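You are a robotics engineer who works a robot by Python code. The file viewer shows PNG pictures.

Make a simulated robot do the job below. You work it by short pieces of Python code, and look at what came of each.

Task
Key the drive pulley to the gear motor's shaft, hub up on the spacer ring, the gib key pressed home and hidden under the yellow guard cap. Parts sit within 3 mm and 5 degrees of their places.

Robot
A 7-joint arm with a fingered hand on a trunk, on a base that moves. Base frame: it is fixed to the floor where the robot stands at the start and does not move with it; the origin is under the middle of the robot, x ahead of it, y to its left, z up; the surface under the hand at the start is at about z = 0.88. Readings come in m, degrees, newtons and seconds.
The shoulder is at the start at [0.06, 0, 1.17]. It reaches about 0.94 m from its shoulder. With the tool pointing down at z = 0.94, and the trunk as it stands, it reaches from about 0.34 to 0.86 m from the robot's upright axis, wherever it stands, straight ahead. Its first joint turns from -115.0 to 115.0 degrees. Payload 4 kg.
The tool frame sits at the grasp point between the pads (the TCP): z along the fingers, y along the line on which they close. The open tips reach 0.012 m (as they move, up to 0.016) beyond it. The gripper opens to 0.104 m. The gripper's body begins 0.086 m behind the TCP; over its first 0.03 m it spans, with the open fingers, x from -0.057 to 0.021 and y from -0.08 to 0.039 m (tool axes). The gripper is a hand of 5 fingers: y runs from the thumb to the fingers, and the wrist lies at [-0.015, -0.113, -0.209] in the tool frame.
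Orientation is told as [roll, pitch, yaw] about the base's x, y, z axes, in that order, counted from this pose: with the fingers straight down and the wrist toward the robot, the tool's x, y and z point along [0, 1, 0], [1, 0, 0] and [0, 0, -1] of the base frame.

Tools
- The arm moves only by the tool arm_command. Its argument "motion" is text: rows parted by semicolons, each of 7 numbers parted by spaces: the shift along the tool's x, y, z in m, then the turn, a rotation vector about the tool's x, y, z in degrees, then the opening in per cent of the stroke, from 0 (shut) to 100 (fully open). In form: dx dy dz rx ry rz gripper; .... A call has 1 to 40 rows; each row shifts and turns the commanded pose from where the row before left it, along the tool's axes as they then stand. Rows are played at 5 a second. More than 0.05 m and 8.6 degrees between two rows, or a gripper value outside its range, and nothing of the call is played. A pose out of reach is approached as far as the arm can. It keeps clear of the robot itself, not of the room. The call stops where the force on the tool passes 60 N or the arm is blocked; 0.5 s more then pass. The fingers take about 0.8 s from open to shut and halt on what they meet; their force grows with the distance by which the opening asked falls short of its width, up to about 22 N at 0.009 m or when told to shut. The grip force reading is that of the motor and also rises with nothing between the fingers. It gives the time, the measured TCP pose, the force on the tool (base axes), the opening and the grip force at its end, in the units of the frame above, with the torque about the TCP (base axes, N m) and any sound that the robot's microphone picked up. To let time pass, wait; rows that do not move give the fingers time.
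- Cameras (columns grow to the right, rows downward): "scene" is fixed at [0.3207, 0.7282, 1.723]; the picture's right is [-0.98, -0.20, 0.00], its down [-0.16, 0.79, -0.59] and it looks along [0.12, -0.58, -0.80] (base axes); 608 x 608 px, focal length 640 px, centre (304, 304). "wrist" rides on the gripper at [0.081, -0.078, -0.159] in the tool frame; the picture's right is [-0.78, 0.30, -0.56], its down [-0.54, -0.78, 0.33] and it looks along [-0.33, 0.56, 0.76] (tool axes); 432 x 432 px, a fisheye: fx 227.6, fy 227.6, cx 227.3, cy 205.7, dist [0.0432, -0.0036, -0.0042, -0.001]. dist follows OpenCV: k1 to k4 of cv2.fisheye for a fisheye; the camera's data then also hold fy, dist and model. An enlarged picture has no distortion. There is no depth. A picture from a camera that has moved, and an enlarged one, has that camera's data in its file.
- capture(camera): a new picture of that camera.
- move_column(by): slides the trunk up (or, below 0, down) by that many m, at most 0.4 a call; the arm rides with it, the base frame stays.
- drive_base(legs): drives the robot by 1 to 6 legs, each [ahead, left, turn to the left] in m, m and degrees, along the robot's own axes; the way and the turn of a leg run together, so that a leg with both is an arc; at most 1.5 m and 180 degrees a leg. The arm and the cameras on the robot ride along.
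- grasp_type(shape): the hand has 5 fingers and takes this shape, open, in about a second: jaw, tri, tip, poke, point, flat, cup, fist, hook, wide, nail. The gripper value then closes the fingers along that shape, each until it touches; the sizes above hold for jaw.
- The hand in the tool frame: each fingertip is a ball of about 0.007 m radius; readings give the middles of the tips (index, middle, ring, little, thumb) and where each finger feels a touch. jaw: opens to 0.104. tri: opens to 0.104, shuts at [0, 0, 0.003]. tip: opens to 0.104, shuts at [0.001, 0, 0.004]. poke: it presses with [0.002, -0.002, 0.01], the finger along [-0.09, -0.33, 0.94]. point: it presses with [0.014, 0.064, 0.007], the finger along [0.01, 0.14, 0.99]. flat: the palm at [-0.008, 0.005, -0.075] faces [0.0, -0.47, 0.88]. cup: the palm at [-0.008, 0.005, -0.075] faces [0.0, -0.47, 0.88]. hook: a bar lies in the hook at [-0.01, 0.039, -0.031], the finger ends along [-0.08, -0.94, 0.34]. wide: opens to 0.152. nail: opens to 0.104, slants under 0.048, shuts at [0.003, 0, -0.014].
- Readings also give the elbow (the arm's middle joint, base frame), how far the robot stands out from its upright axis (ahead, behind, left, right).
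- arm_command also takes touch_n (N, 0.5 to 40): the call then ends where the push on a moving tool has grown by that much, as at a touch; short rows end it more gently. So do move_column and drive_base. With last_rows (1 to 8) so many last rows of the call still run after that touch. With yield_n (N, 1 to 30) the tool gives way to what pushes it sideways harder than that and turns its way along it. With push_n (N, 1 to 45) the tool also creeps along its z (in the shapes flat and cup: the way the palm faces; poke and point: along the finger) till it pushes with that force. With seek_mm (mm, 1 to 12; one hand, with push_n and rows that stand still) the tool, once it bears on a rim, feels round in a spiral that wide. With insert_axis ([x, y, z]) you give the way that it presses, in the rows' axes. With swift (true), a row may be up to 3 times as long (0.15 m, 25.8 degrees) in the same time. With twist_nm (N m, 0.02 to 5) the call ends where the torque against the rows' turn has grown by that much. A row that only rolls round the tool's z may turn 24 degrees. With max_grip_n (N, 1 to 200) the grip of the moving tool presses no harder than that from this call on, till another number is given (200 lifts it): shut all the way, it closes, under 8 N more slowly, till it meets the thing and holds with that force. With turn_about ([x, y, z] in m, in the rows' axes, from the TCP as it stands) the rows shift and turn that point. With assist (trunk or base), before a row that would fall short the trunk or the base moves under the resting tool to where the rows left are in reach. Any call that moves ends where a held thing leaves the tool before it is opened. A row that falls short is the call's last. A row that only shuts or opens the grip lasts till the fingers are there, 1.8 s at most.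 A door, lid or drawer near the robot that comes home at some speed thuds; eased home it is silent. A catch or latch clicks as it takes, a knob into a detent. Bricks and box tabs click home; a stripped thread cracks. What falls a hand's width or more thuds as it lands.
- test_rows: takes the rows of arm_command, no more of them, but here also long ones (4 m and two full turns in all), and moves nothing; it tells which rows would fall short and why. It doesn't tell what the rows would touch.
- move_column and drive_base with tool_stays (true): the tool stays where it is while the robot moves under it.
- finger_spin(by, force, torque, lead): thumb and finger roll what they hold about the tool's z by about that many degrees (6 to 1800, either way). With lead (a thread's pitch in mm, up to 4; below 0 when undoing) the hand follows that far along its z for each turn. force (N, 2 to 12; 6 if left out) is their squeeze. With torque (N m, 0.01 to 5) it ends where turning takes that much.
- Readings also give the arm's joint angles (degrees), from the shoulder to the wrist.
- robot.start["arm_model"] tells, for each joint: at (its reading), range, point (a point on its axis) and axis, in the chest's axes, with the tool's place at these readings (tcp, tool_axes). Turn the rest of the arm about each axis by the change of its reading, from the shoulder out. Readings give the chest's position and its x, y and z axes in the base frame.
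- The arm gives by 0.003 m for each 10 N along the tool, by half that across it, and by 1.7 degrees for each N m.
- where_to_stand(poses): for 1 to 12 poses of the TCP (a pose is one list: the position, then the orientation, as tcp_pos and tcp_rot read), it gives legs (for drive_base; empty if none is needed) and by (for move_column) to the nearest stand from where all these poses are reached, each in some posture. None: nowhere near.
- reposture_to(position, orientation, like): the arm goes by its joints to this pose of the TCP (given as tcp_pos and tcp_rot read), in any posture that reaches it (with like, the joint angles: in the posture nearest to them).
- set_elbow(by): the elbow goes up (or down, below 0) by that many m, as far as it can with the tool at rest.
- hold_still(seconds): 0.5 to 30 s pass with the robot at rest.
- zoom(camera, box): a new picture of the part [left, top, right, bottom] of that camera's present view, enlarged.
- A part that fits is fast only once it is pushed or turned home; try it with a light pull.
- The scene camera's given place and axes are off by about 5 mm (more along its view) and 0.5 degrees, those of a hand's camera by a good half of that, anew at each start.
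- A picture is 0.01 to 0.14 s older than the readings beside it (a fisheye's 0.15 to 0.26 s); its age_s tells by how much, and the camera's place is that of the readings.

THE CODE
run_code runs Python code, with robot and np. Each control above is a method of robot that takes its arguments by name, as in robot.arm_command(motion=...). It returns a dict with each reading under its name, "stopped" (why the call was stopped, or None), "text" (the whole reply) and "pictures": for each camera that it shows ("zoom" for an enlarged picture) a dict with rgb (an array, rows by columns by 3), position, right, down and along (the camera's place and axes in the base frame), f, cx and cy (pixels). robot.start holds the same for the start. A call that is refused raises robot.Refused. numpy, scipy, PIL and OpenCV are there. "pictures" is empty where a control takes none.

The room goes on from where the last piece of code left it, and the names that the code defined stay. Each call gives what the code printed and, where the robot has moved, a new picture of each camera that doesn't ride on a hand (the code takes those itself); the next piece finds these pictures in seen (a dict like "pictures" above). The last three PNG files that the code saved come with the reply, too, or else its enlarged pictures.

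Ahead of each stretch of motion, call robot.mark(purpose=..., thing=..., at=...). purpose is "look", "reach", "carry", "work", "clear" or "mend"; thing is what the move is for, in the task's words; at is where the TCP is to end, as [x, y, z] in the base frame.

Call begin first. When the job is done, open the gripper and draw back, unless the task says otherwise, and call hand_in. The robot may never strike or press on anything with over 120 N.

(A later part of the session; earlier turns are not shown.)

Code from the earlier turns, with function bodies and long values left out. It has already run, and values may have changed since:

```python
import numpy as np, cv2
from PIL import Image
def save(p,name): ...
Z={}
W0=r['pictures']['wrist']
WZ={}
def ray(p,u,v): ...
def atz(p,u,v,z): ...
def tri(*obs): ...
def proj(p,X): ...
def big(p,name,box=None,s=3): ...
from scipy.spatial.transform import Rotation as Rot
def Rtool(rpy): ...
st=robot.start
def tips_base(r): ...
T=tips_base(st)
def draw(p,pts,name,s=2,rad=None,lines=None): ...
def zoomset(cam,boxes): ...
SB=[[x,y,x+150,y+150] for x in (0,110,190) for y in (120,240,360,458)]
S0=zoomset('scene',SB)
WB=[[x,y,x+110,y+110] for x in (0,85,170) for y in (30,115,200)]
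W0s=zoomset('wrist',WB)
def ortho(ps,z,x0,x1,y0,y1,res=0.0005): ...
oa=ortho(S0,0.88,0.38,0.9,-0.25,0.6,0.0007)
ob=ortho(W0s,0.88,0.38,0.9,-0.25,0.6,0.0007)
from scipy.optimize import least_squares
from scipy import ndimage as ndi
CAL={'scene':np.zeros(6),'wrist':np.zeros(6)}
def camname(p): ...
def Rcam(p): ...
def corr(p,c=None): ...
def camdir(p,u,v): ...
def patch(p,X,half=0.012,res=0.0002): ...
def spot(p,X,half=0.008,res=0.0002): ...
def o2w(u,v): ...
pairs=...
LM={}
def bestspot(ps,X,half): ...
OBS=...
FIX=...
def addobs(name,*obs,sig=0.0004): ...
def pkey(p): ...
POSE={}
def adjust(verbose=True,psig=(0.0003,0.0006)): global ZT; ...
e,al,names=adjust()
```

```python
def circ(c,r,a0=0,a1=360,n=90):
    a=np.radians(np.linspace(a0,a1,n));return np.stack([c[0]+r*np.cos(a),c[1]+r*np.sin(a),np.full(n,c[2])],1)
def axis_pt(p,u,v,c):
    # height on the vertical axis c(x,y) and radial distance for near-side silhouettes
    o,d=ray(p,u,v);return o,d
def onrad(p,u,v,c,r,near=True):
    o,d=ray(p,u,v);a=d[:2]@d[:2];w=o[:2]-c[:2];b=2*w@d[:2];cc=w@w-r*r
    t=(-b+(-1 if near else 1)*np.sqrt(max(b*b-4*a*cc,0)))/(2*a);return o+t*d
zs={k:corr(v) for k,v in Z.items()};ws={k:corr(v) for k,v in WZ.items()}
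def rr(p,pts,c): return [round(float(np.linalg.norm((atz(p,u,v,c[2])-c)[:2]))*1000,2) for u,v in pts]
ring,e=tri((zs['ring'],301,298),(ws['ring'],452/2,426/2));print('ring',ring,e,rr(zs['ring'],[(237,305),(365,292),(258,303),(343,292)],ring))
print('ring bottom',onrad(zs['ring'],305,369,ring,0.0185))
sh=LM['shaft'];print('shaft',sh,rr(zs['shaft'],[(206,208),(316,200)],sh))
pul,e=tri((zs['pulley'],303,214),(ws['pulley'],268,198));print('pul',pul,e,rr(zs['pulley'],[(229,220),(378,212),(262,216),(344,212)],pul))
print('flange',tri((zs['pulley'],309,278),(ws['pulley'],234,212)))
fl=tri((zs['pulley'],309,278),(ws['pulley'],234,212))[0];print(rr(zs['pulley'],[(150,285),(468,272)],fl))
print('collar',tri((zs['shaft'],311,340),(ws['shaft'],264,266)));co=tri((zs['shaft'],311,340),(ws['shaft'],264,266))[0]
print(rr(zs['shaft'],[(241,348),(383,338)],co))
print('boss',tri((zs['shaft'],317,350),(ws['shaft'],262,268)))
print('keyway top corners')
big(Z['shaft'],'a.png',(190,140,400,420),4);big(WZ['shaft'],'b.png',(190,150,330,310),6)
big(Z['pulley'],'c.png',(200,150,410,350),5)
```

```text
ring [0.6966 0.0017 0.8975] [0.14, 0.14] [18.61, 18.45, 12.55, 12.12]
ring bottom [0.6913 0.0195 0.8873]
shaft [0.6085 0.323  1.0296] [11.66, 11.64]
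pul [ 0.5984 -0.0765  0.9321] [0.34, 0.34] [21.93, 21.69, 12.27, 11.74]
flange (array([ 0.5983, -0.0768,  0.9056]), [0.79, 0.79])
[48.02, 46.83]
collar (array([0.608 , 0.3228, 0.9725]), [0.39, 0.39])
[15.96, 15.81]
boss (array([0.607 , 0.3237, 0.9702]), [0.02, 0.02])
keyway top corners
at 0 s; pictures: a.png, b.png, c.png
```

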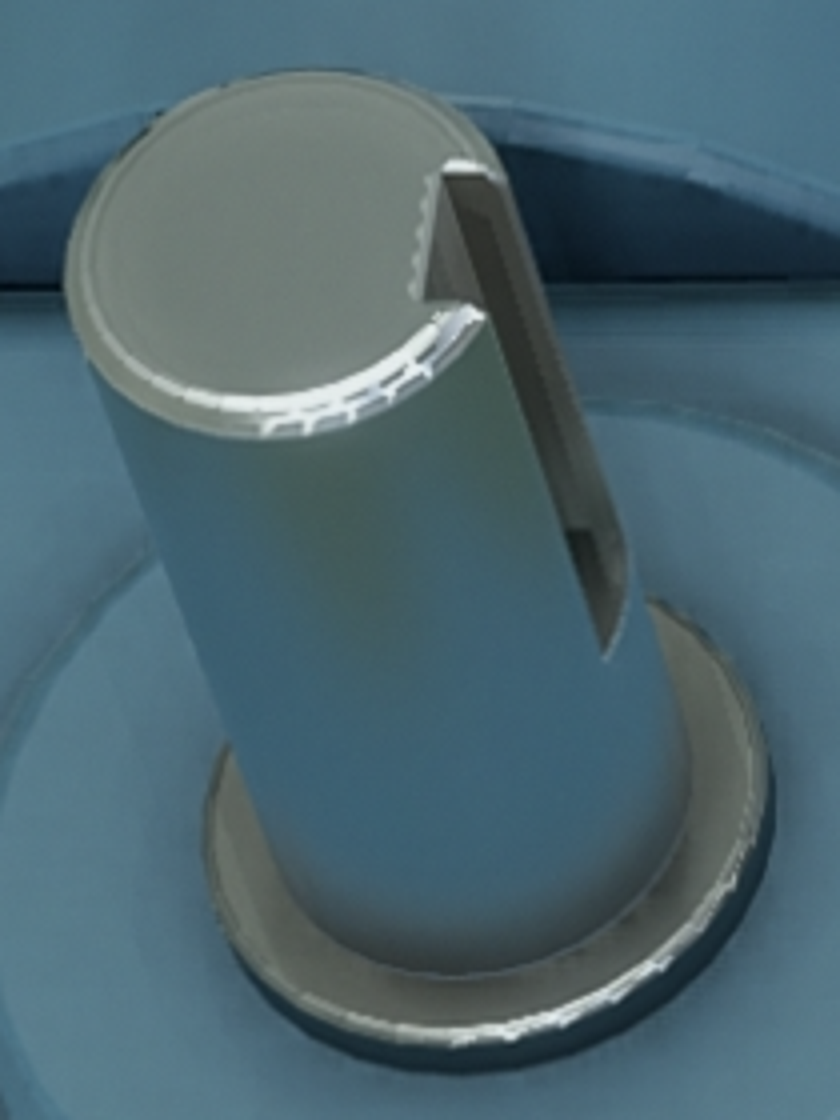

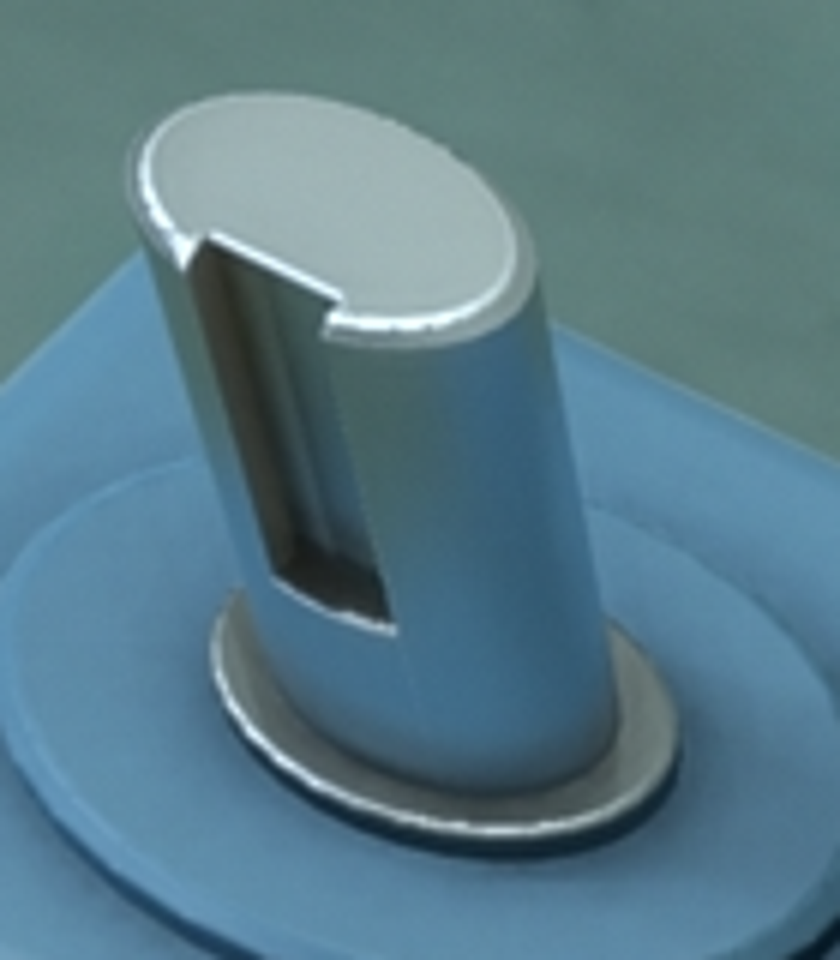

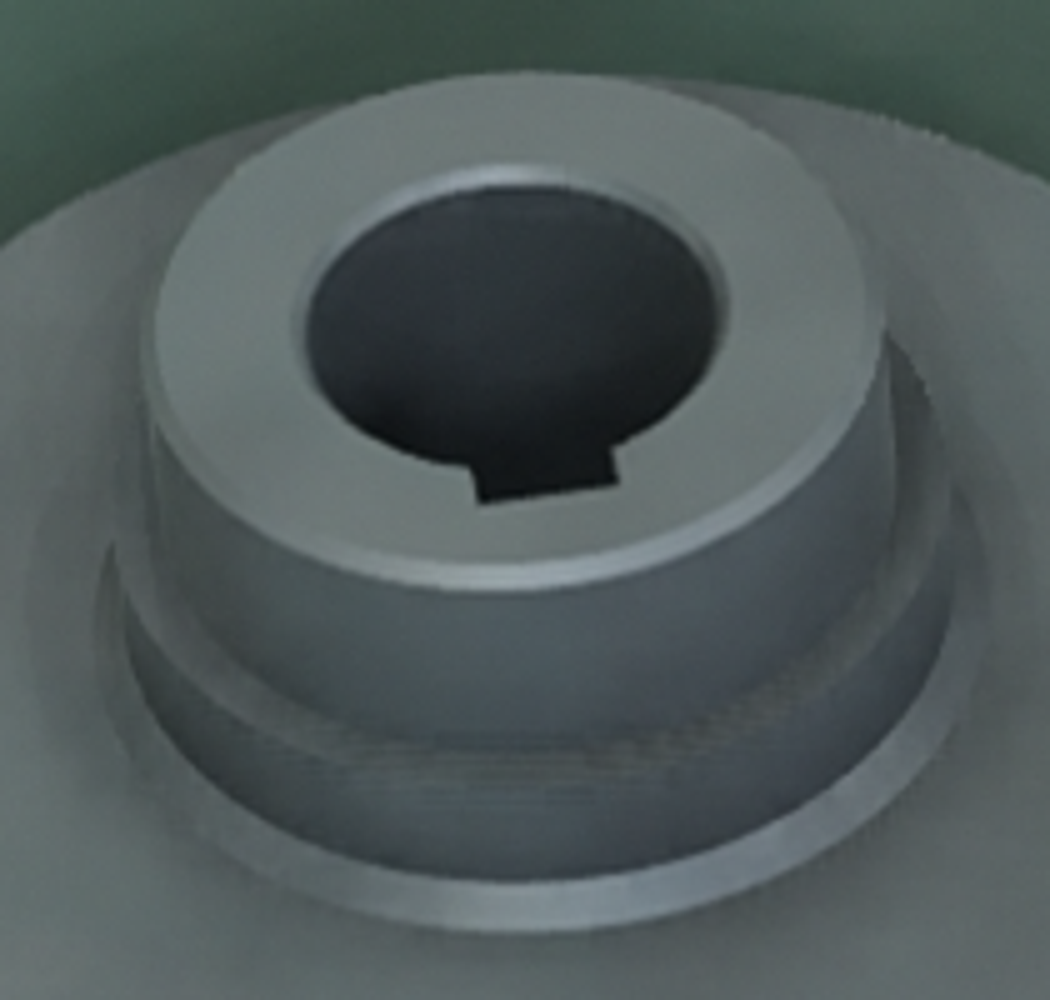

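```python
def ang(v): return round(float(np.degrees(np.arctan2(v[1],v[0]))),1)
A=lambda u,v:(190+u/4,140+v/4);B=lambda u,v:(190+u/6,150+v/6);C=lambda u,v:(200+u/5,150+v/5)
k1=tri((zs['shaft'],*A(424,300)),(ws['shaft'],*B(207,238)));k2=tri((zs['shaft'],*A(442,175)),(ws['shaft'],*B(343,303)))
print(k1,k2,np.linalg.norm(k1[0]-k2[0]),ang(k1[0]-k2[0])+90,ang((k1[0]+k2[0])/2-sh),np.linalg.norm(((k1[0]+k2[0])/2-sh)[:2]))
b1=tri((zs['shaft'],*A(607,657)),(ws['shaft'],*B(274,577)));b2=tri((zs['shaft'],*A(627,548)),(ws['shaft'],*B(396,631)))
print(b1,b2,np.linalg.norm(b1[0]-b2[0]),ang((b1[0]+b2[0])/2-sh))
n1=atz(zs['pulley'],*C(479,504),pul[2]);n2=atz(zs['pulley'],*C(620,484),pul[2]);pc=atz(zs['pulley'],*C(513,320),pul[2])
print('pulley notch',n1,n2,pc,np.linalg.norm(n1-n2),ang(n1-n2)+90,ang((n1+n2)/2-pc),np.linalg.norm((n1+n2)/2-pc))
print('step',onrad(zs['pulley'],*C(530,735),pul,0.022),onrad(zs['pulley'],*C(530,800),pul,0.025),onrad(zs['pulley'],*C(530,882),pul,0.025),rr(zs['pulley'],[C(112,530),C(950,500)],np.r_[pul[:2],0.917]))
# key
Kb=lambda u,v:(190+u/8,140+v/8);Kc=lambda u,v:(244+u/8,195+v/8)
for nm,a,b in [('top back +x',(330,265),(445,252)),('top back -x',(575,262),(380,412)),('top front -x',(582,85),(530,448)),('top front +x',(335,90),(600,298)),('line -x',(603,508),(360,478))]:
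    print(nm,tri((zs['key'],*Kc(*a)),(ws['key'],*Kb(*b))))
print('hole',tri((zs['key'],*Kc(515,760)),(ws['key'],*Kb(410,520))))
# cap
for z in (0.92,0.93,0.94):
    c=atz(zs['cap'],302,278,z);print(z,c,rr(zs['cap'],[(194,280),(410,276)],c),rr(zs['cap'],[(181,286),(425,280)],c-[0,0,.003]),onrad(zs['cap'],308,455,c,0.0275))
```

```text
(array([0.5997, 0.3251, 1.0305]), [0.03, 0.03]) (array([0.6017, 0.3171, 1.0301]), [0.08, 0.08]) 0.008285594308656117 193.8 -166.5 0.00798651060520446
(array([0.5965, 0.3245, 0.9947]), [0.14, 0.14]) (array([0.5985, 0.3169, 0.9938]), [0.52, 0.52]) 0.007912235820167588 -168.3
pulley notch [ 0.5969 -0.0614  0.9321] [ 0.5892 -0.0647  0.9321] [ 0.5989 -0.0767  0.9321] 0.008282148110263286 113.2 113.0 0.014842664268069012
step [ 0.5931 -0.0552  0.9202] [ 0.5925 -0.0522  0.9179] [ 0.593  -0.0521  0.9113] [25.26, 24.31]
top back +x (array([0.5246, 0.1455, 0.9421]), [0.02, 0.02])
top back -x (array([0.517 , 0.1435, 0.9416]), [0.08, 0.08])
top front -x (array([0.5183, 0.1373, 0.9429]), [0.01, 0.01])
top front +x (array([0.5261, 0.1389, 0.9425]), [0.04, 0.04])
line -x (array([0.5171, 0.1434, 0.9287]), [0.16, 0.16])
hole (array([0.5212, 0.1417, 0.9117]), [0.15, 0.15])
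0.92 [0.4153 0.4785 0.92  ] [22.39, 22.41] [25.28, 25.48] [0.4089 0.5052 0.8908]
0.93 [0.4142 0.4816 0.93  ] [22.11, 22.13] [24.97, 25.16] [0.4077 0.5083 0.9023]
0.94 [0.413  0.4847 0.94  ] [21.84, 21.85] [24.66, 24.85] [0.4065 0.5114 0.9139]
at 0 s; pictures: none, as the robot has not moved
```

```python
from scipy.interpolate import CubicSpline, PchipInterpolator
from scipy.spatial.transform import Slerp
LAST=dict(st)
def rows_from(p0,R_0,poses):
    out=[];p,R=np.array(p0,float),R_0
    for q,Q,g in poses:
        d=R.T@(np.array(q)-p);w=Rot.from_matrix(R.T@Q).as_rotvec(degrees=True)
        out.append('%.5f %.5f %.5f %.3f %.3f %.3f %.1f'%(*d,*w,g));p,R=np.array(q,float),Q
    return '; '.join(out)
plan=[([.697,.002,.95],0),([.697,.002,.898],0),([.69,.05,1.07],5),([.608,.323,1.07],30),([.608,.323,.985],30),([.608,.323,1.07],30),([.598,-.077,1.0],-40),([.598,-.077,.926],-40),([.598,-.077,1.09],-30),([.608,.323,1.09],40),([.608,.323,1.024],40),([.608,.323,1.08],40),([.521,.14,1.0],12),([.521,.14,.94],12),([.521,.14,1.09],0),([.596,.32,1.09],-77),([.596,.32,1.04],-77)]
for seg in (plan[:10],plan[9:]):
    r=robot.test_rows(motion=rows_from(st['tcp_pos'],Rtool(st['tcp_rot']),[(p,Rtool([0,0,y]),60) for p,y in seg]))
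    print(r['text'])
r=robot.test_rows(motion=rows_from(st['tcp_pos'],Rtool(st['tcp_rot']),[(p,Rtool([0,0,y]),60) for p,y in [([.596,.32,1.09],-77),([.415,.48,1.0],30),([.415,.48,.91],30),([.415,.48,1.08],30),([.608,.323,1.08],30)]]))
print(r['text'])
```

```text
every row is in reach
fingertips at the last pose, as now bent (base frame): [[0.648, 0.364, 1.088], [0.66, 0.352, 1.087], [0.671, 0.339, 1.091], [0.679, 0.326, 1.11], [0.562, 0.284, 1.089]]
every row is in reach
fingertips at the last pose, as now bent (base frame): [[0.615, 0.264, 1.038], [0.598, 0.26, 1.037], [0.582, 0.256, 1.04], [0.567, 0.254, 1.059], [0.583, 0.377, 1.039]]
every row is in reach
fingertips at the last pose, as now bent (base frame): [[0.655, 0.356, 1.078], [0.664, 0.342, 1.077], [0.673, 0.328, 1.081], [0.679, 0.313, 1.1], [0.557, 0.293, 1.079]]
at 0 s; pictures: scene
```

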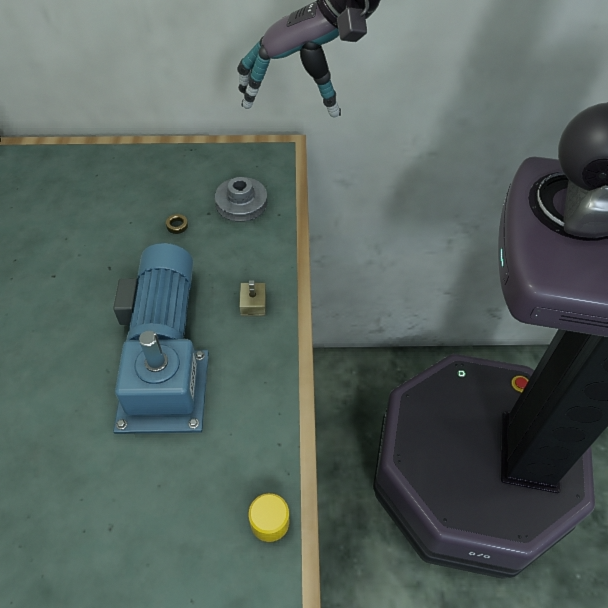

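```python
GRIP=100.
def show(r,keys=('stopped','time_s','tcp_pos','tcp_rot','ft_force','ft_torque','finger_gap','grip_force','fingertips','joint angles')):
    print(r['text'])
def path(way,v=0.2,w=36,nmin=2,start=None):
    """way: list of (pos,rpy,grip). smooth, eased path from the present pose"""
    p0,r0=(LAST['tcp_pos'],LAST['tcp_rot']) if start is None else start
    P=np.array([p0]+[a[0] for a in way],float);E=np.array([r0]+[a[1] for a in way],float);G=np.array([GRIP]+[a[2] for a in way],float)
    c=np.maximum(np.maximum(np.linalg.norm(np.diff(P,axis=0),axis=1)/v,np.linalg.norm(np.diff(E,axis=0),axis=1)/w),1e-3)
    s=np.r_[0,np.cumsum(c)];F=PchipInterpolator(s,np.c_[P,E,G]) if len(s)>2 else (lambda t:np.stack([np.interp(t,s,x) for x in np.c_[P,E,G].T],1))
    tt=np.linspace(0,s[-1],400);Y=F(tt)
    cost=np.r_[0,np.cumsum(np.maximum(np.maximum(np.linalg.norm(np.diff(Y[:,:3],axis=0),axis=1)/v,np.linalg.norm(np.diff(Y[:,3:6],axis=0),axis=1)/w),1e-9))]
    n=max(nmin,int(np.ceil(cost[-1]/0.2))+2)
    sp=np.minimum(1,np.minimum(np.arange(1,n+1),np.arange(n,0,-1))/2.6);u=np.cumsum(sp)/sp.sum()
    Y=F(np.interp(u*cost[-1],cost,tt))
    return rows_from(p0,Rtool(r0),[(y[:3],Rtool(y[3:6]),float(np.clip(y[6],0,100))) for y in Y])
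def cmd(motion,quiet=False,**k):
    global LAST,GRIP
    r=robot.arm_command(motion=motion,**k);LAST=r;GRIP=float(motion.split(';')[-1].split()[-1])
    if not quiet: print(r['text'])
    return r
def go(way,v=0.2,w=36,nmin=2,start=None,**k): return cmd(path(way,v,w,nmin,start),**k)
def wzoom(X,half=36):
    p=corr(robot.capture(camera='wrist')['pictures']['wrist']);u=proj(p,X)[0]
    u=np.clip(u,half,432-half);return robot.zoom(camera='wrist',box=[int(u[0]-half),int(u[1]-half),int(u[0]-half)+2*half,int(u[1]-half)+2*half])['pictures']['zoom']
def szoom(X,half=50):
    u=proj(corr(st['pictures']['scene']),X)[0];u=np.clip(u,half,608-half)
    return robot.zoom(camera='scene',box=[int(u[0]-half),int(u[1]-half),int(u[0]-half)+2*half,int(u[1]-half)+2*half])['pictures']['zoom']
robot.mark(purpose='reach',thing='spacer ring',at=[0.6966,0.004,0.899])
LAST=robot.grasp_type(shape='tri');print(LAST['text'])
r=go([([0.66,0.009,1.03],[0,0,0],70),([0.6966,0.004,0.935],[0,0,0],54)])
W1=robot.capture(camera='wrist')['pictures']['wrist'];big(W1,'a.png',s=2)
```

```text
time_s: 0.9
tcp_pos: [0.4787, 0.0328, 1.1983]
tcp_rot: [-0.2, 0.1, 0.1]
ft_force: [0.9, 0.9, 0.0]
ft_torque: [0.0, -0.01, -0.01]
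finger_gap: 0.1018
grip_force: 0.1
shape: tri
fingertips: [[0.0097, 0.0573, 0.0034], [-0.0087, 0.0595, 0.0033], [-0.0254, -0.008, -0.0489], [-0.0374, -0.0077, -0.0565], [0.0003, -0.0589, 0.0027]]
joint angles: [7.1, -4.4, 9.8, 112.9, -1.9, 34.6, 4.1]
elbow: [0.0323, 0.0029, 1.5217]
trunk travel left (down, up): [-0.75, 0.24]
robot x, y, heading: [0.0001, -0.0024, -0.2]
stands out: [0.555, 0.276, 0.276, 0.276]
chest position: [-0.0003, 0.0006, 1.1701]
chest axes: [[1.0, 0.0, -0.0006], [0.0, 1.0, -0.0007], [0.0006, 0.0007, 1.0]]
time_s: 4.5
tcp_pos: [0.694, 0.004, 0.9329]
tcp_rot: [-0.2, 0.1, 0.1]
ft_force: [0.1, -0.2, -0.2]
ft_torque: [-0.02, -0.04, 0.01]
finger_gap: 0.0556
grip_force: 0.1
shape: tri
fingertips: [[0.008, 0.0347, 0.0044], [-0.0086, 0.0351, 0.0045], [-0.0247, -0.007, -0.0546], [-0.0361, -0.008, -0.0621], [-0.0009, -0.0356, 0.0033]]
joint angles: [3.6, 50.9, 3.5, 84.0, -9.9, 8.3, 7.0]
elbow: [0.3306, -0.0205, 1.3926]
joints allow a turn about the tool's z of: [120.0, -110.0]
trunk travel left (down, up): [-0.75, 0.24]
robot x, y, heading: [0.0001, -0.0024, -0.2]
stands out: [0.763, 0.276, 0.276, 0.276]
chest position: [0.0032, 0.0007, 1.1691]
chest axes: [[1.0, 0.0, -0.002], [0.0, 1.0, -0.0006], [0.002, 0.0006, 1.0]]
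at 5 s; pictures: scene, a.png
```

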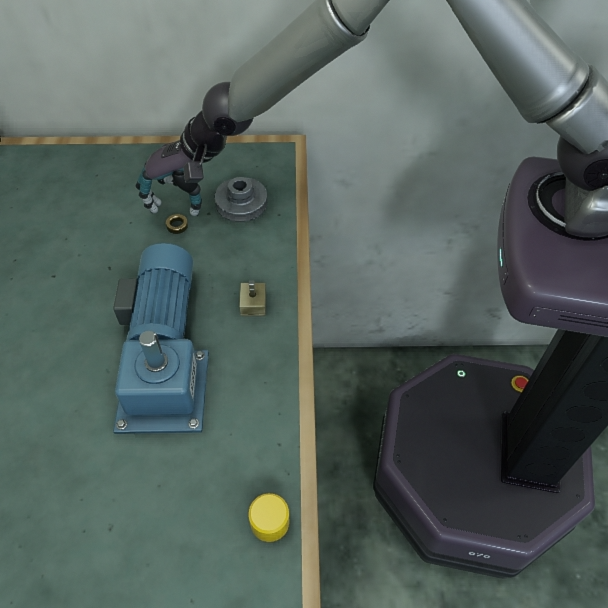

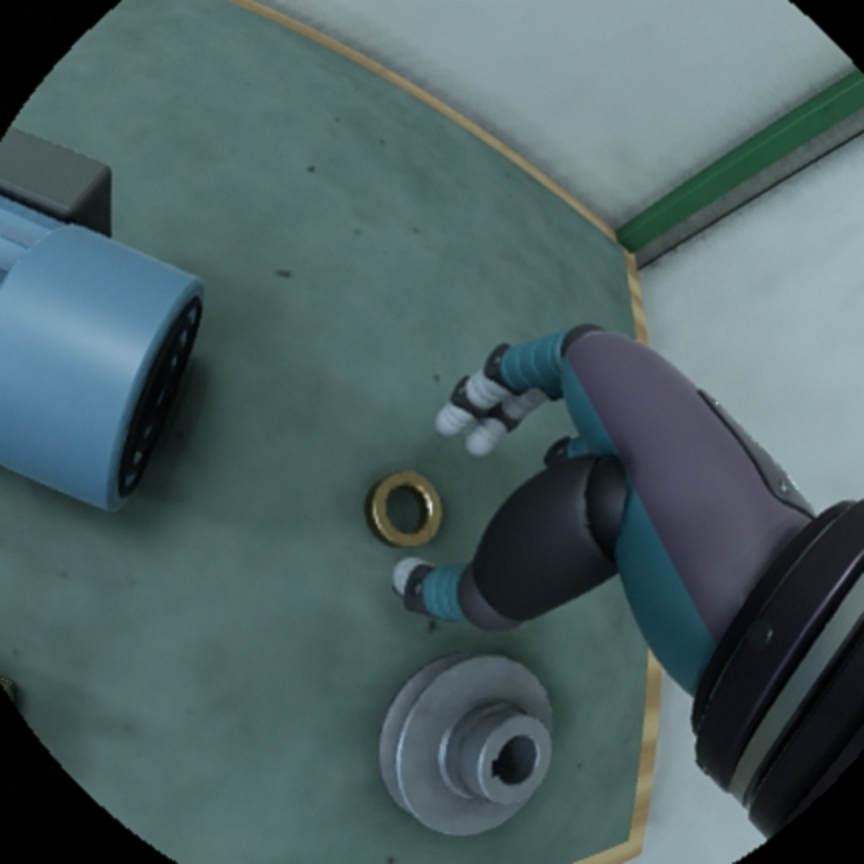

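```python
def addspots(maxoff=0.003,minc=0.05,half=36,names=None):
    p0=corr(robot.capture(camera='wrist')['pictures']['wrist']);n=0
    for k in (names or [k for k in LM if k[0]=='s' and k[1:].isdigit()]):
        u=proj(p0,LM[k])[0]
        if np.hypot(u[0]-227,u[1]-206)>205 or u.min()<10 or u.max()>422: continue
        u=np.clip(u,half,432-half);b=[int(u[0]-half),int(u[1]-half)];
        try: p=robot.zoom(camera='wrist',box=b+[b[0]+2*half,b[1]+2*half])['pictures']['zoom']
        except robot.Refused as ex: continue
        s=spot(corr(p),LM[k],maxoff)
        if s is None: continue
        uu=s[0].astype(int);win=np.asarray(p['rgb'])[max(uu[1]-20,0):uu[1]+20,max(uu[0]-20,0):uu[0]+20].reshape(-1,3).astype(float)
        green=np.mean((win[:,1]>win[:,0]*1.12)&(win[:,1]>win[:,2]*0.97))
        off=(s[2]-LM[k])[:2]*1000
        ok=s[1]>minc and s[1]<0.4 and green>0.97 and np.abs(off).max()<maxoff*1000-0.2
        print(k,off.round(2),round(s[1],3),round(green,2),ok)
        if ok: OBS.append((p,k,camdir(p,*s[0]),0.0002));n+=1
    return n
addspots(0.005)
e,al,names=adjust()
WZ['ring1']=wzoom(ring,40);WZ['pul1']=wzoom(pul,40)
Z['hand1']=szoom([0.695,0.004,0.92],50)
T1=tips_base(LAST)
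draw(corr(WZ['ring1']),T1,'a.png',rad=0.007,lines=[circ(ring,0.0185)])
draw(corr(WZ['pul1']),None,'b.png',lines=[circ(pul,0.021)])
draw(corr(Z['hand1']),T1,'c.png',s=1.5,rad=0.007)
print(WZ['ring1']['position'],W1['position'])
```

```text
s0 [-1.31 -4.01] 0.243 1.0 True
s1 [-0.19 -3.54] 0.201 1.0 True
s2 [-0.23 -1.92] 0.175 1.0 True
s3 [ 1.66 -1.22] 0.263 1.0 True
s5 [-3.34 -2.77] 0.007 0.0 False
s6 [-1.67 -2.8 ] 0.137 1.0 True
s10 [2.78 1.15] 0.133 1.0 True
s11 [-1.1  -3.18] 0.093 1.0 True
scene [ -5.0244   1.8283 -10.3569] [-0.1993  0.4956  0.3784]
wrist [ 0.0339 -0.511   6.4922] [-0.283   0.3949 -0.1613]
sd [2.1063 1.7044 2.6582 1.5939 1.8306 2.0659 0.668  0.7006 1.9384 1.5271 1.2843 2.1788 1.6009]
table 0.8814125250151432 rms 0.08846963546312185 max 0.1932702167939504 fix [0.5307 0.7587 0.3918 1.1009 0.6763 1.1577]
[0.6176 0.0836 1.0933] [0.6176 0.0836 1.0933]
at 5 s; pictures: a.png, b.png, c.png
```

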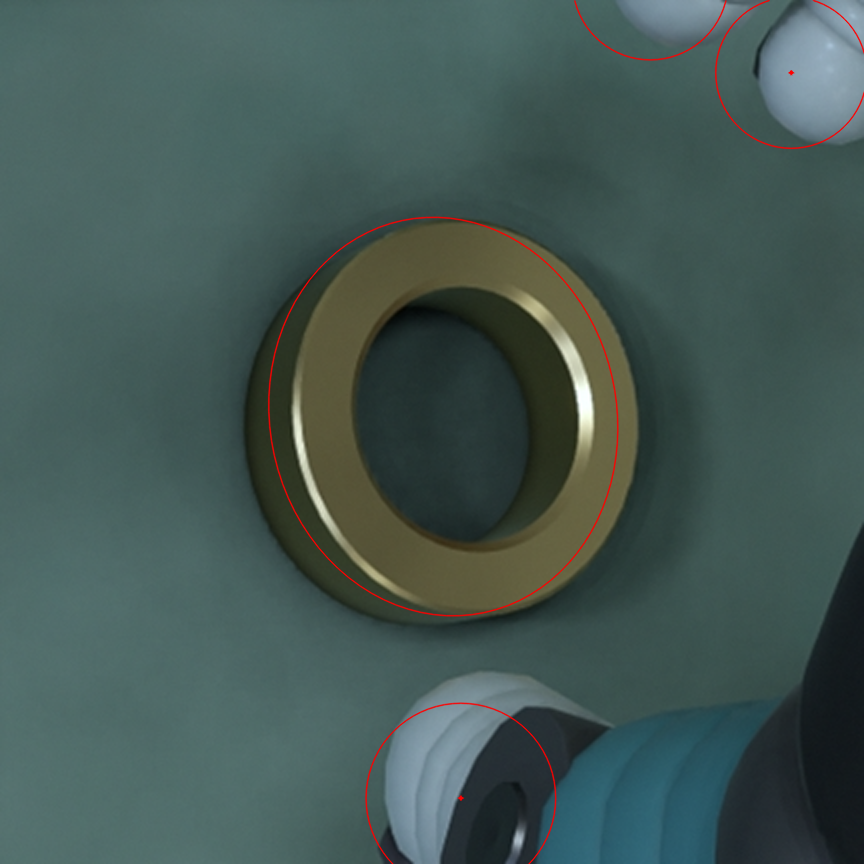

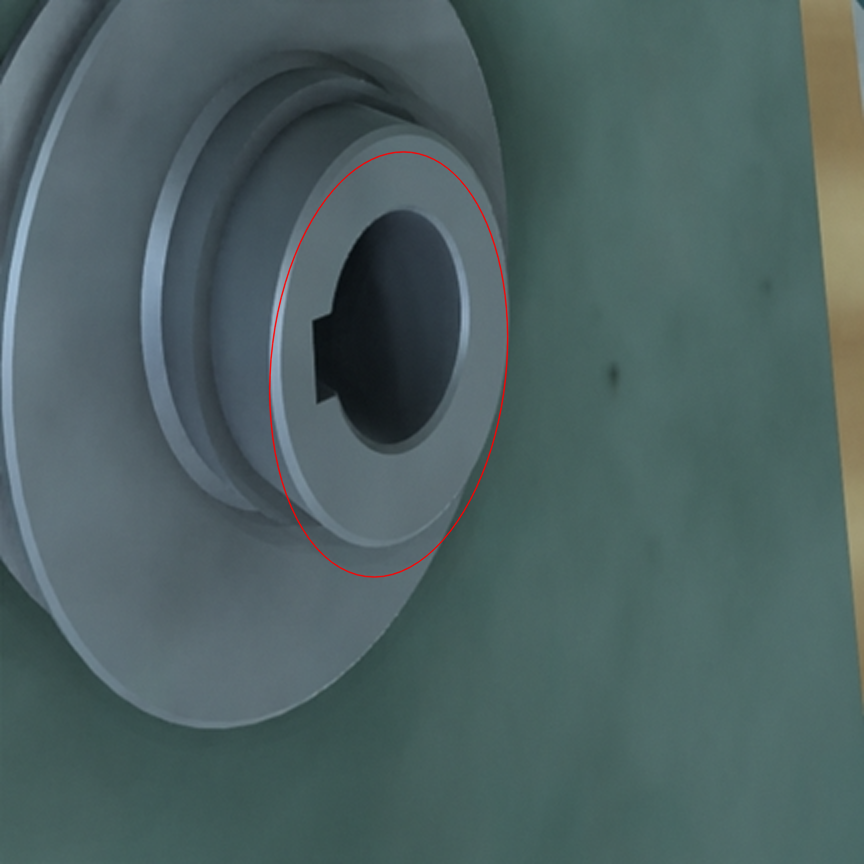

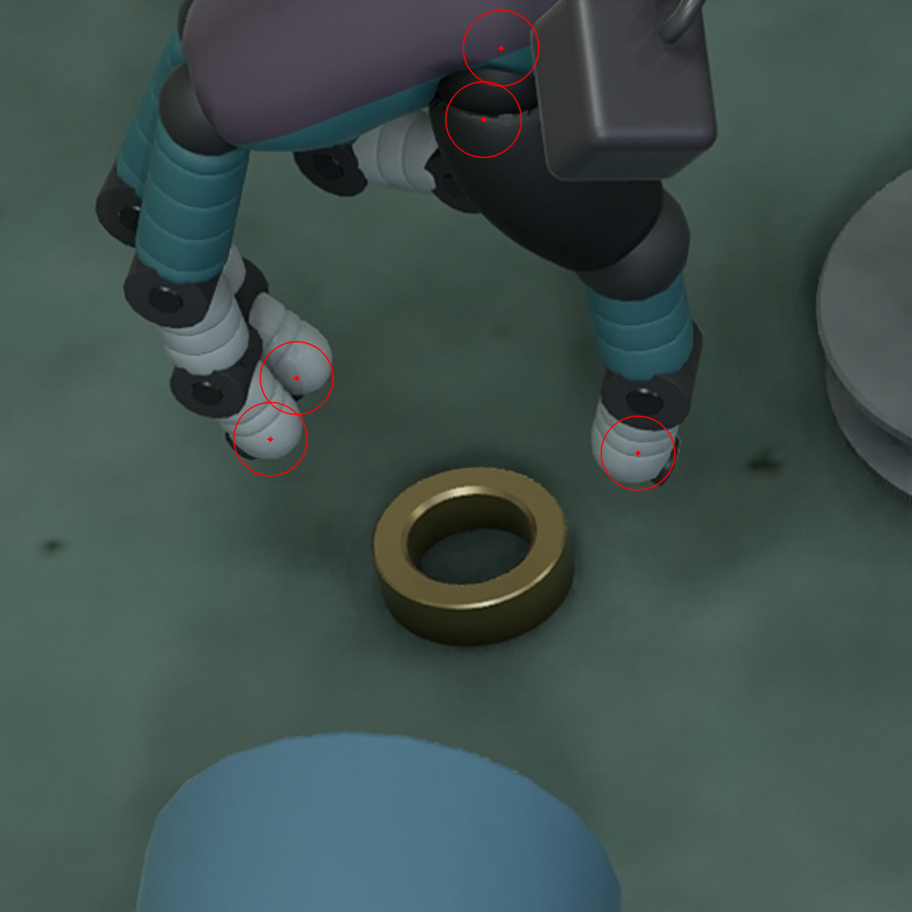

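```python
WZ['tips1']=wzoom(T1[[0,1,4]].mean(0),60)
draw(WZ['tips1'],T1[[0,1,4]],'a.png',s=2.4,rad=0.007)
draw(corr(WZ['tips1']),T1[[0,1,4]],'b.png',s=2.4,rad=0.007)
```

```text
at 5 s; pictures: a.png, b.png
```

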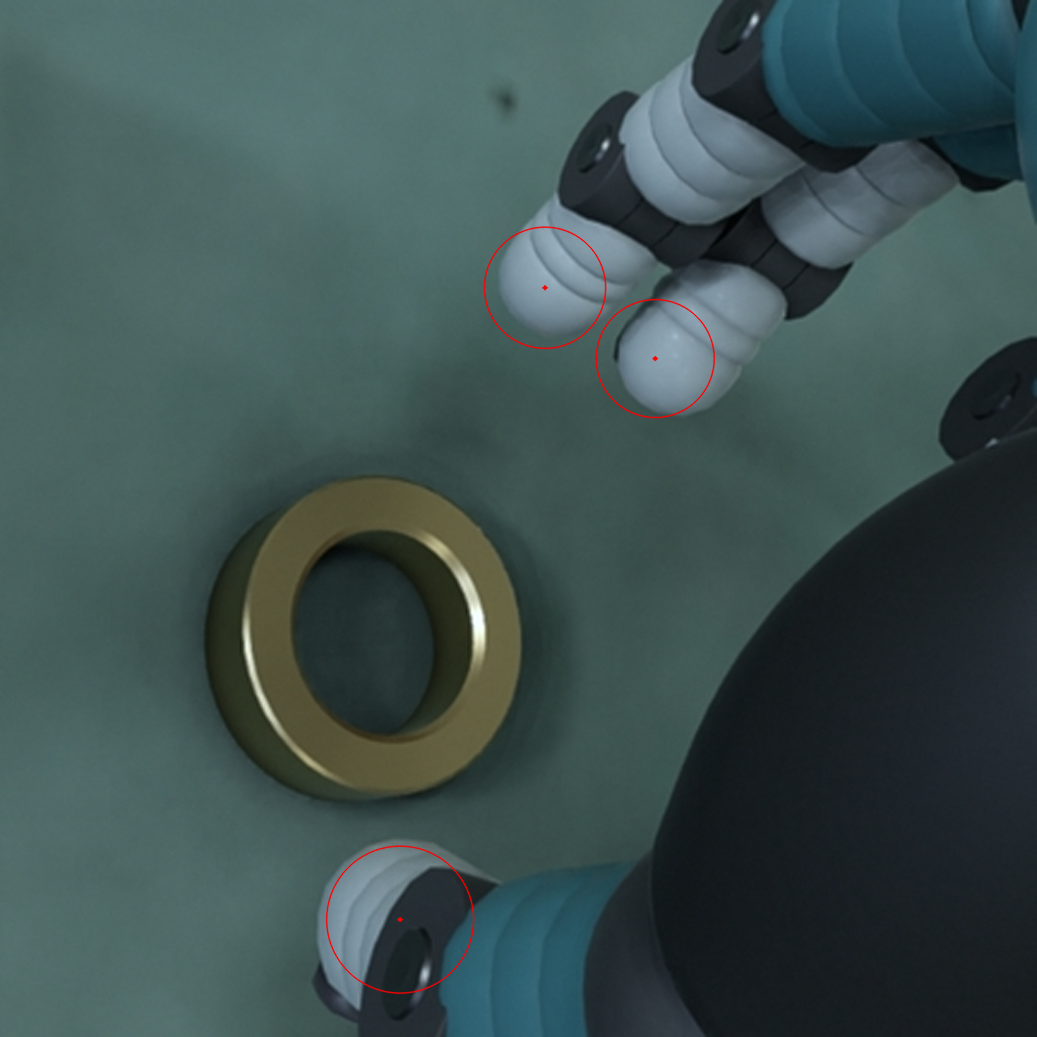

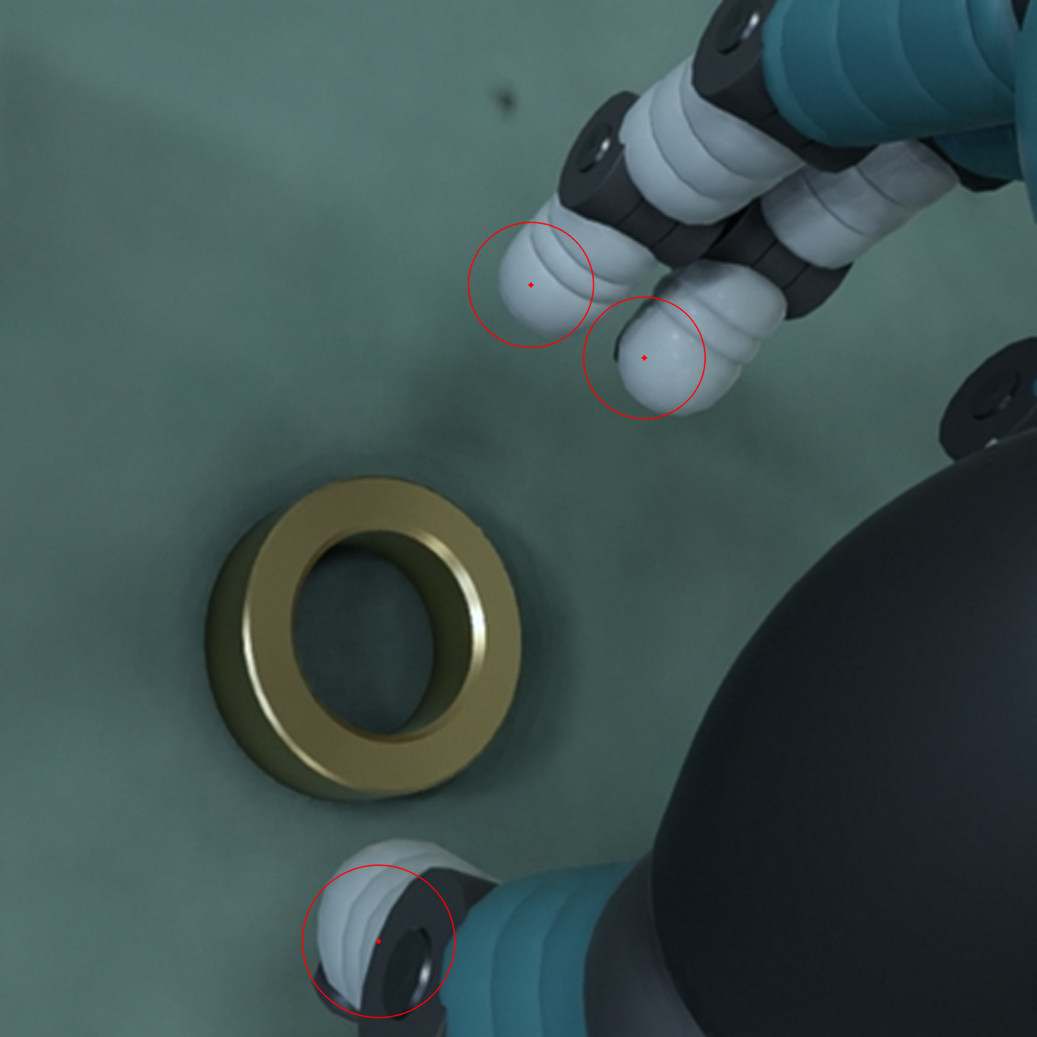

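```python
FIX=[(a,b,c,0.002) for a,b,c,d in FIX]
tw=[(558/2.4,278/2.4),(676/2.4,357/2.4),(398/2.4,920/2.4)];ts=[(268/1.5,427/1.5),(300/1.5,362/1.5),(633/1.5,443/1.5)]
for i,a,b in zip([0,1,4],tw,ts):
    FIX+=[(WZ['tips1'],T1[i],camdir(WZ['tips1'],*a),0.002),(Z['hand1'],T1[i],camdir(Z['hand1'],*b),0.002)]
addobs('pn1',(WZ['pul1'],312/2,321/2));addobs('pn2',(WZ['pul1'],317/2,404/2))
addobs('kw1',(Z['shaft'],*A(424,300)),(WZ['shaft'],*B(207,238)));addobs('kw2',(Z['shaft'],*A(442,175)),(WZ['shaft'],*B(343,303)))
e,al,names=adjust(psig=(0.0006,0.001))
def cp(p):
    return corr(p,CAL['wrist']+POSE.get(pkey(p),0)) if camname(p)=='wrist' else corr(p)
print(POSE)
def ellc(p,pts,z):
    Q=np.array([atz(p,u,v,z)[:2] for u,v in pts]);Aa=np.c_[2*Q,np.ones(len(Q))];s=np.linalg.lstsq(Aa,(Q**2).sum(1),rcond=None)[0]
    r=np.sqrt(s[2]+s[0]**2+s[1]**2);return np.r_[s[:2],z],r,np.abs(np.linalg.norm(Q-s[:2],axis=1)-r).max()
def fitc(views,z0):
    """views: [(pic,pts)] of one level circle -> centre, radius"""
    c,r,_=ellc(*views[0],z0)
    def f(x): return np.concatenate([[np.linalg.norm(atz(p,u,v,x[2])[:2]-x[:2])-x[3] for u,v in pts] for p,pts in views])
    s=least_squares(f,np.r_[c,r],x_scale=1e-3);return s.x[:3],s.x[3],np.abs(s.fun).max()
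sc=lambda pts,s:[(u/s,v/s) for u,v in pts]
print(fitc([(cp(WZ['ring1']),sc([(455,221),(638,430),(480,612),(296,410),(340,565),(590,285)],2)),(cp(Z['hand1']),sc([(374,548),(480,467),(567,530),(465,606)],1.5))],0.893))
for i,a,b in zip([0,1,4],tw,ts):
    X,e=tri((cp(WZ['tips1']),*a),(cp(Z['hand1']),*b));print(i,X,e,(X-T1[i])*1000)
for n in LM:
    if not n[1:].isdigit(): print(n,LM[n])
```

```text
scene [ -2.7923   2.2581 -11.1398] [-0.2237  0.4236  0.2198]
wrist [-0.7806  0.0153  5.9578] [-0.1762  0.2897 -0.2788]
sd [2.3244 1.6893 3.2236 1.51   1.9409 2.4564 0.7184 0.8306 2.1368 1.8362 1.6404 2.5363 1.8931]
table 0.8809802808061594 rms 0.09269858531839743 max 0.20189455077746526 fix [1.2397 1.4298 1.3724 1.0456 0.9221 2.2077 1.97   0.7771 2.5468 1.7868 1.5934 0.7748]
{(np.float64(0.401), np.float64(0.1149), np.float64(1.3577), np.float64(0.5548), np.float64(-0.3353), np.float64(-0.7614)): array([ 0.0005,  0.0003,  0.0003, -0.0003,  0.0005, -0.0003]), (np.float64(0.6176), np.float64(0.0836), np.float64(1.0933), np.float64(0.5544), np.float64(-0.3356), np.float64(-0.7616)): array([-0.0006, -0.0004, -0.0002,  0.0001, -0.0002,  0.0001])}
(array([ 0.6983, -0.0004,  0.8933]), np.float64(0.018907874668442362), np.float64(0.0010801270638234467))
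0 [0.7289 0.0121 0.9299] [0.45, 0.45] [0.2518 0.0219 1.5384]
1 [ 0.7279 -0.0044  0.9315] [0.55, 0.55] [-1.158   0.1452  3.1527]
4 [0.659  0.0042 0.9314] [0.59, 0.59] [0.6536 1.1608 1.7138]
shaft [0.6102 0.3247 1.0262]
pn1 [ 0.5976 -0.0639  0.9274]
pn2 [ 0.5901 -0.0672  0.9272]
kh0 [0.536  0.1689 0.9068]
kh1 [0.4974 0.1606 0.9066]
kh2 [0.5078 0.1142 0.9072]
kh3 [0.5465 0.1225 0.9069]
kw1 [0.6014 0.3269 1.027 ]
kw2 [0.6033 0.3188 1.0267]
at 5 s; pictures: none, as the robot has not moved
```

```python
robot.mark(purpose='reach',thing='spacer ring',at=[0.6978,-0.0002,0.8925])
r=go([([0.6978,-0.0002,0.915],[0,0,0],52),([0.6978,-0.0002,0.8955],[0,0,0],50)],v=0.06,touch_n=4)
WZ['ring2']=wzoom([0.698,0,0.89],50);Z['hand2']=szoom([0.698,0.0,0.9],40)
save(WZ['ring2'],'a.png');big(WZ['ring2'],'a.png',s=2);big(Z['hand2'],'b.png',s=1.5)
```

```text
time_s: 6.7
tcp_pos: [0.6999, -0.0003, 0.8987]
tcp_rot: [0.5, -0.1, -0.1]
ft_force: [-1.3, 0.5, 0.6]
ft_torque: [0.0, 0.01, 0.05]
finger_gap: 0.0528
grip_force: 0.1
shape: tri
fingertips: [[0.0082, 0.0334, 0.0036], [-0.0093, 0.032, 0.0047], [-0.0247, -0.007, -0.0546], [-0.0361, -0.008, -0.0621], [-0.0002, -0.0337, 0.0032]]
joint angles: [4.5, 55.7, 4.0, 82.2, -9.9, 5.0, 6.4]
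elbow: [0.3476, -0.0246, 1.366]
joints allow a turn about the tool's z of: [120.0, -110.0]
trunk travel left (down, up): [-0.75, 0.24]
robot x, y, heading: [0.0001, -0.0024, -0.2]
stands out: [0.767, 0.276, 0.276, 0.276]
chest position: [0.0033, 0.0006, 1.1691]
chest axes: [[1.0, 0.0, -0.0021], [0.0, 1.0, -0.0005], [0.0021, 0.0005, 1.0]]
at 7 s; pictures: scene, a.png, b.png
```

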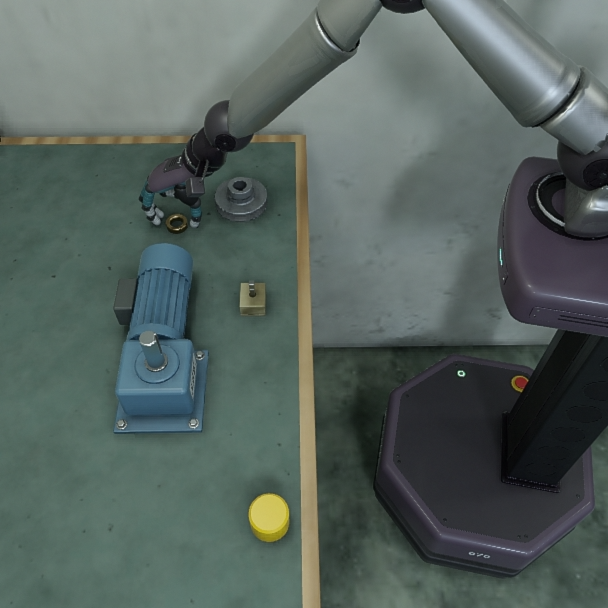

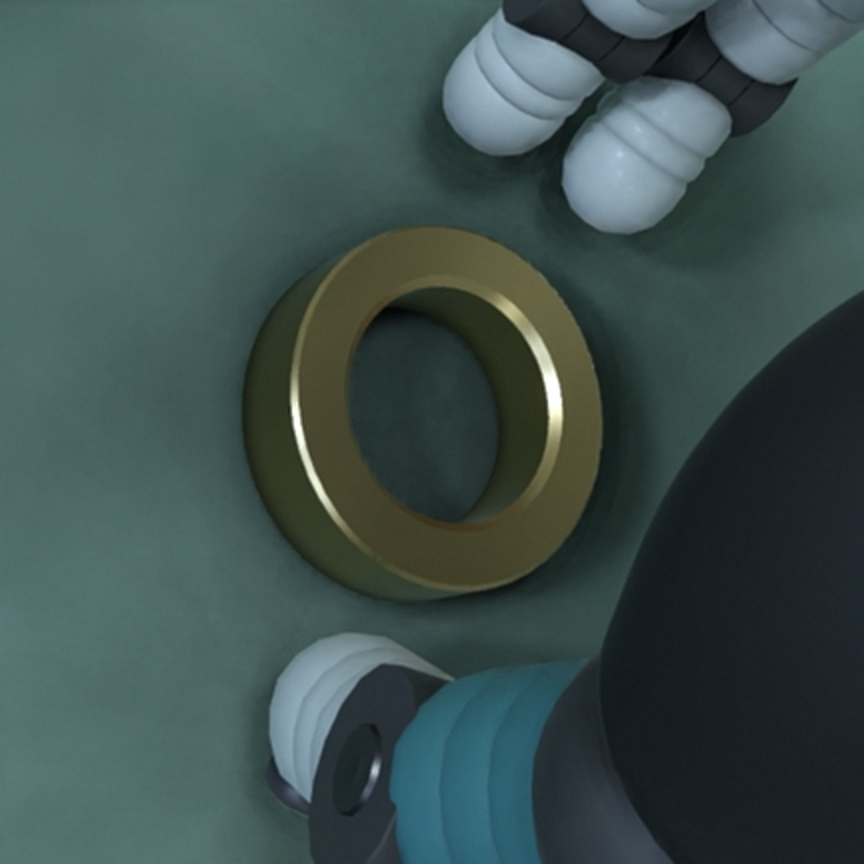

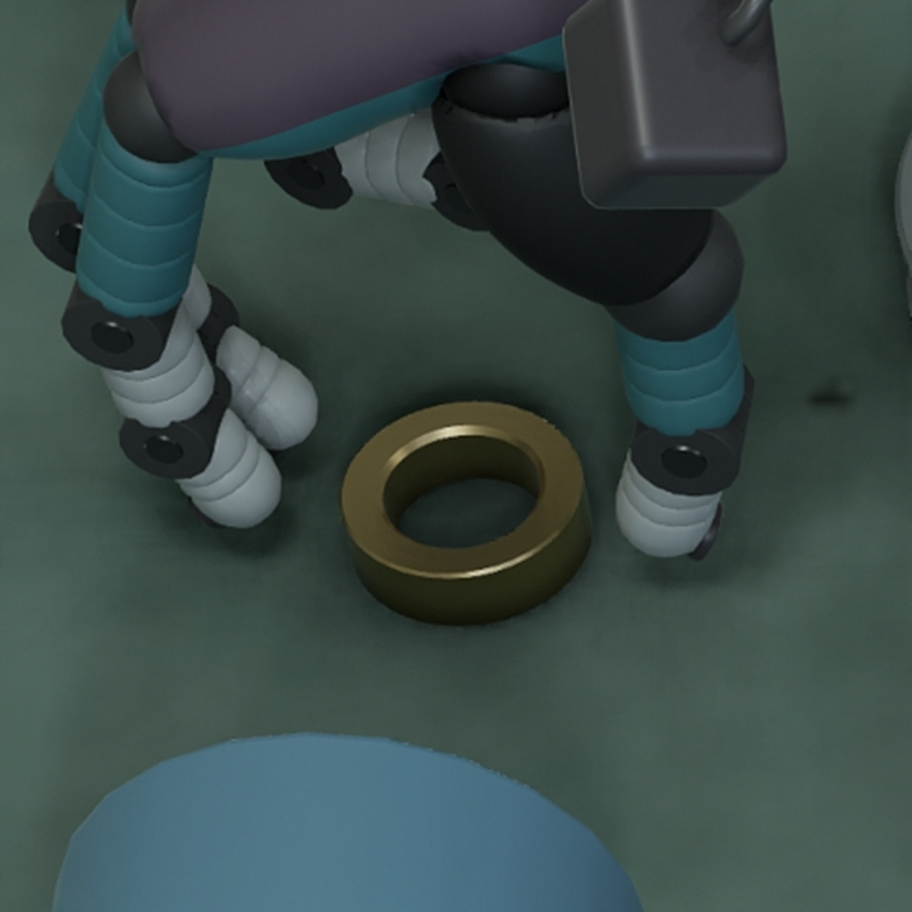

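```python
r=robot.capture(camera='wrist');print(r.keys());print(r['text'])
p=r['pictures']['wrist']
def incam(p,r):
    R=Rtool(r['tcp_rot']);return R.T@(p['position']-np.array(r['tcp_pos'])),R.T@Rcam(p)
print(incam(W0,st));print(incam(p,LAST));print(incam(W1,dict(tcp_pos=[0.694, 0.004, 0.9329],tcp_rot=[-0.2,0.1,0.1])))
```

```text
dict_keys(['stopped', 'text', 'taken', 'pictures'])
taken
(array([ 0.0822, -0.078 , -0.1596]), array([[-0.7771, -0.5329, -0.3349],
       [ 0.2949, -0.7784,  0.5542],
       [-0.556 ,  0.3319,  0.762 ]]))
(array([ 0.0809, -0.0783, -0.1587]), array([[-0.777 , -0.5343, -0.3328],
       [ 0.2949, -0.776 ,  0.5575],
       [-0.5562,  0.3351,  0.7605]]))
(array([ 0.0792, -0.0765, -0.1605]), array([[-0.7775, -0.5329, -0.3339],
       [ 0.2947, -0.7778,  0.5551],
       [-0.5555,  0.3332,  0.7618]]))
at 7 s; pictures: none, as the robot has not moved
```

```python
r=robot.hold_still(seconds=0.5);print(r['text']);LAST=r
p=robot.capture(camera='wrist')['pictures']['wrist'];print(incam(p,r),p['position'],WZ['ring2']['position'])
addspots(0.004)
e,al,names=adjust(psig=(0.0006,0.001));print(POSE.values())
rc=fitc([(cp(WZ['ring2']),sc([(430,226),(602,420),(465,588),(297,400),(340,525),(560,295)],2)),(cp(Z['hand2']),sc([(343,500),(475,403),(584,480),(460,575)],1.5))],0.893);print(rc)
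T2=tips_base(r)
for i,a,b in zip([0,1,4],[(502/2,97/2),(620/2,177/2),(345/2,708/2)],[(240/1.5,487/1.5),(278/1.5,410/1.5),(665/1.5,508/1.5)]):
    X,e=tri((cp(WZ['ring2']),*a),(cp(Z['hand2']),*b));print(i,X,e,(X-T2[i])*1000)
```

```text
time_s: 7.2
tcp_pos: [0.7, -0.0003, 0.8988]
tcp_rot: [0.5, -0.1, -0.1]
ft_force: [0.2, -0.7, -0.1]
mean force: [0.33, 0.06, -0.35]
ft_torque: [-0.02, 0.01, 0.0]
finger_gap: 0.0528
grip_force: 0.0
shape: tri
fingertips: [[0.0082, 0.0334, 0.0036], [-0.0093, 0.032, 0.0047], [-0.0247, -0.007, -0.0546], [-0.0361, -0.008, -0.0621], [-0.0002, -0.0337, 0.0032]]
joint angles: [4.6, 55.7, 4.0, 82.1, -9.9, 4.9, 6.4]
elbow: [0.3476, -0.0246, 1.366]
trunk travel left (down, up): [-0.75, 0.24]
robot x, y, heading: [0.0001, -0.0024, -0.2]
stands out: [0.767, 0.276, 0.276, 0.276]
chest position: [0.0032, 0.0006, 1.1691]
chest axes: [[1.0, 0.0, -0.0021], [0.0, 1.0, -0.0005], [0.0021, 0.0005, 1.0]]
(array([ 0.0808, -0.0784, -0.1586]), array([[-0.777 , -0.5343, -0.333 ],
       [ 0.2946, -0.776 ,  0.5578],
       [-0.5564,  0.3353,  0.7603]])) [0.6215 0.0792 1.058 ] [0.6215 0.0793 1.058 ]
s0 [0.85 1.04] 0.241 1.0 True
s1 [0.47 0.99] 0.203 1.0 True
s2 [0.03 1.14] 0.177 1.0 True
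s3 [-0.04  1.37] 0.28 1.0 True
s5 [-0.09  5.16] 0.003 0.0 False
s6 [0.4  0.97] 0.138 1.0 True
s10 [-0.11  2.17] 0.131 1.0 True
s11 [0.47 0.97] 0.091 1.0 True
scene [ -2.1089   2.2183 -11.486 ] [-0.2308  0.3958  0.1727]
wrist [-0.6545  0.0445  5.6743] [-0.162   0.2655 -0.3563]
sd [2.2609 1.6587 3.0265 1.4899 1.8843 2.3714 0.7021 0.8139 2.11   1.7229 1.5712 2.4497 1.8087]
table 0.8812139733504004 rms 0.09144616270048014 max 0.19861489483305172 fix [1.2644 1.4658 1.3573 0.9704 0.9037 2.1415 2.0167 0.579  2.6194 1.5297 1.5631 0.7052]
dict_values([array([ 0.0004,  0.0001,  0.0003, -0.0001,  0.0004,  0.0002]), array([-0.0009, -0.0006, -0.0003,  0.0003, -0.0003,  0.0007]), array([ 0.0004,  0.0003,  0.0001, -0.0003,  0.0002, -0.0014])])
(array([0.6981, 0.0007, 0.8939]), np.float64(0.018580056836855582), np.float64(0.0004896752521267311))
0 [0.7314 0.009  0.8958] [0.09, 0.09] [-1.9842  1.1745  0.4783]
1 [ 0.731  -0.0079  0.896 ] [0.2, 0.2] [-0.9462  1.6693  1.9649]
4 [0.664  0.0036 0.8995] [0.65, 0.65] [-2.3385  3.9681  3.9334]
at 7 s; pictures: scene, 074_zoom.png, 075_zoom.png, 076_zoom.png
```

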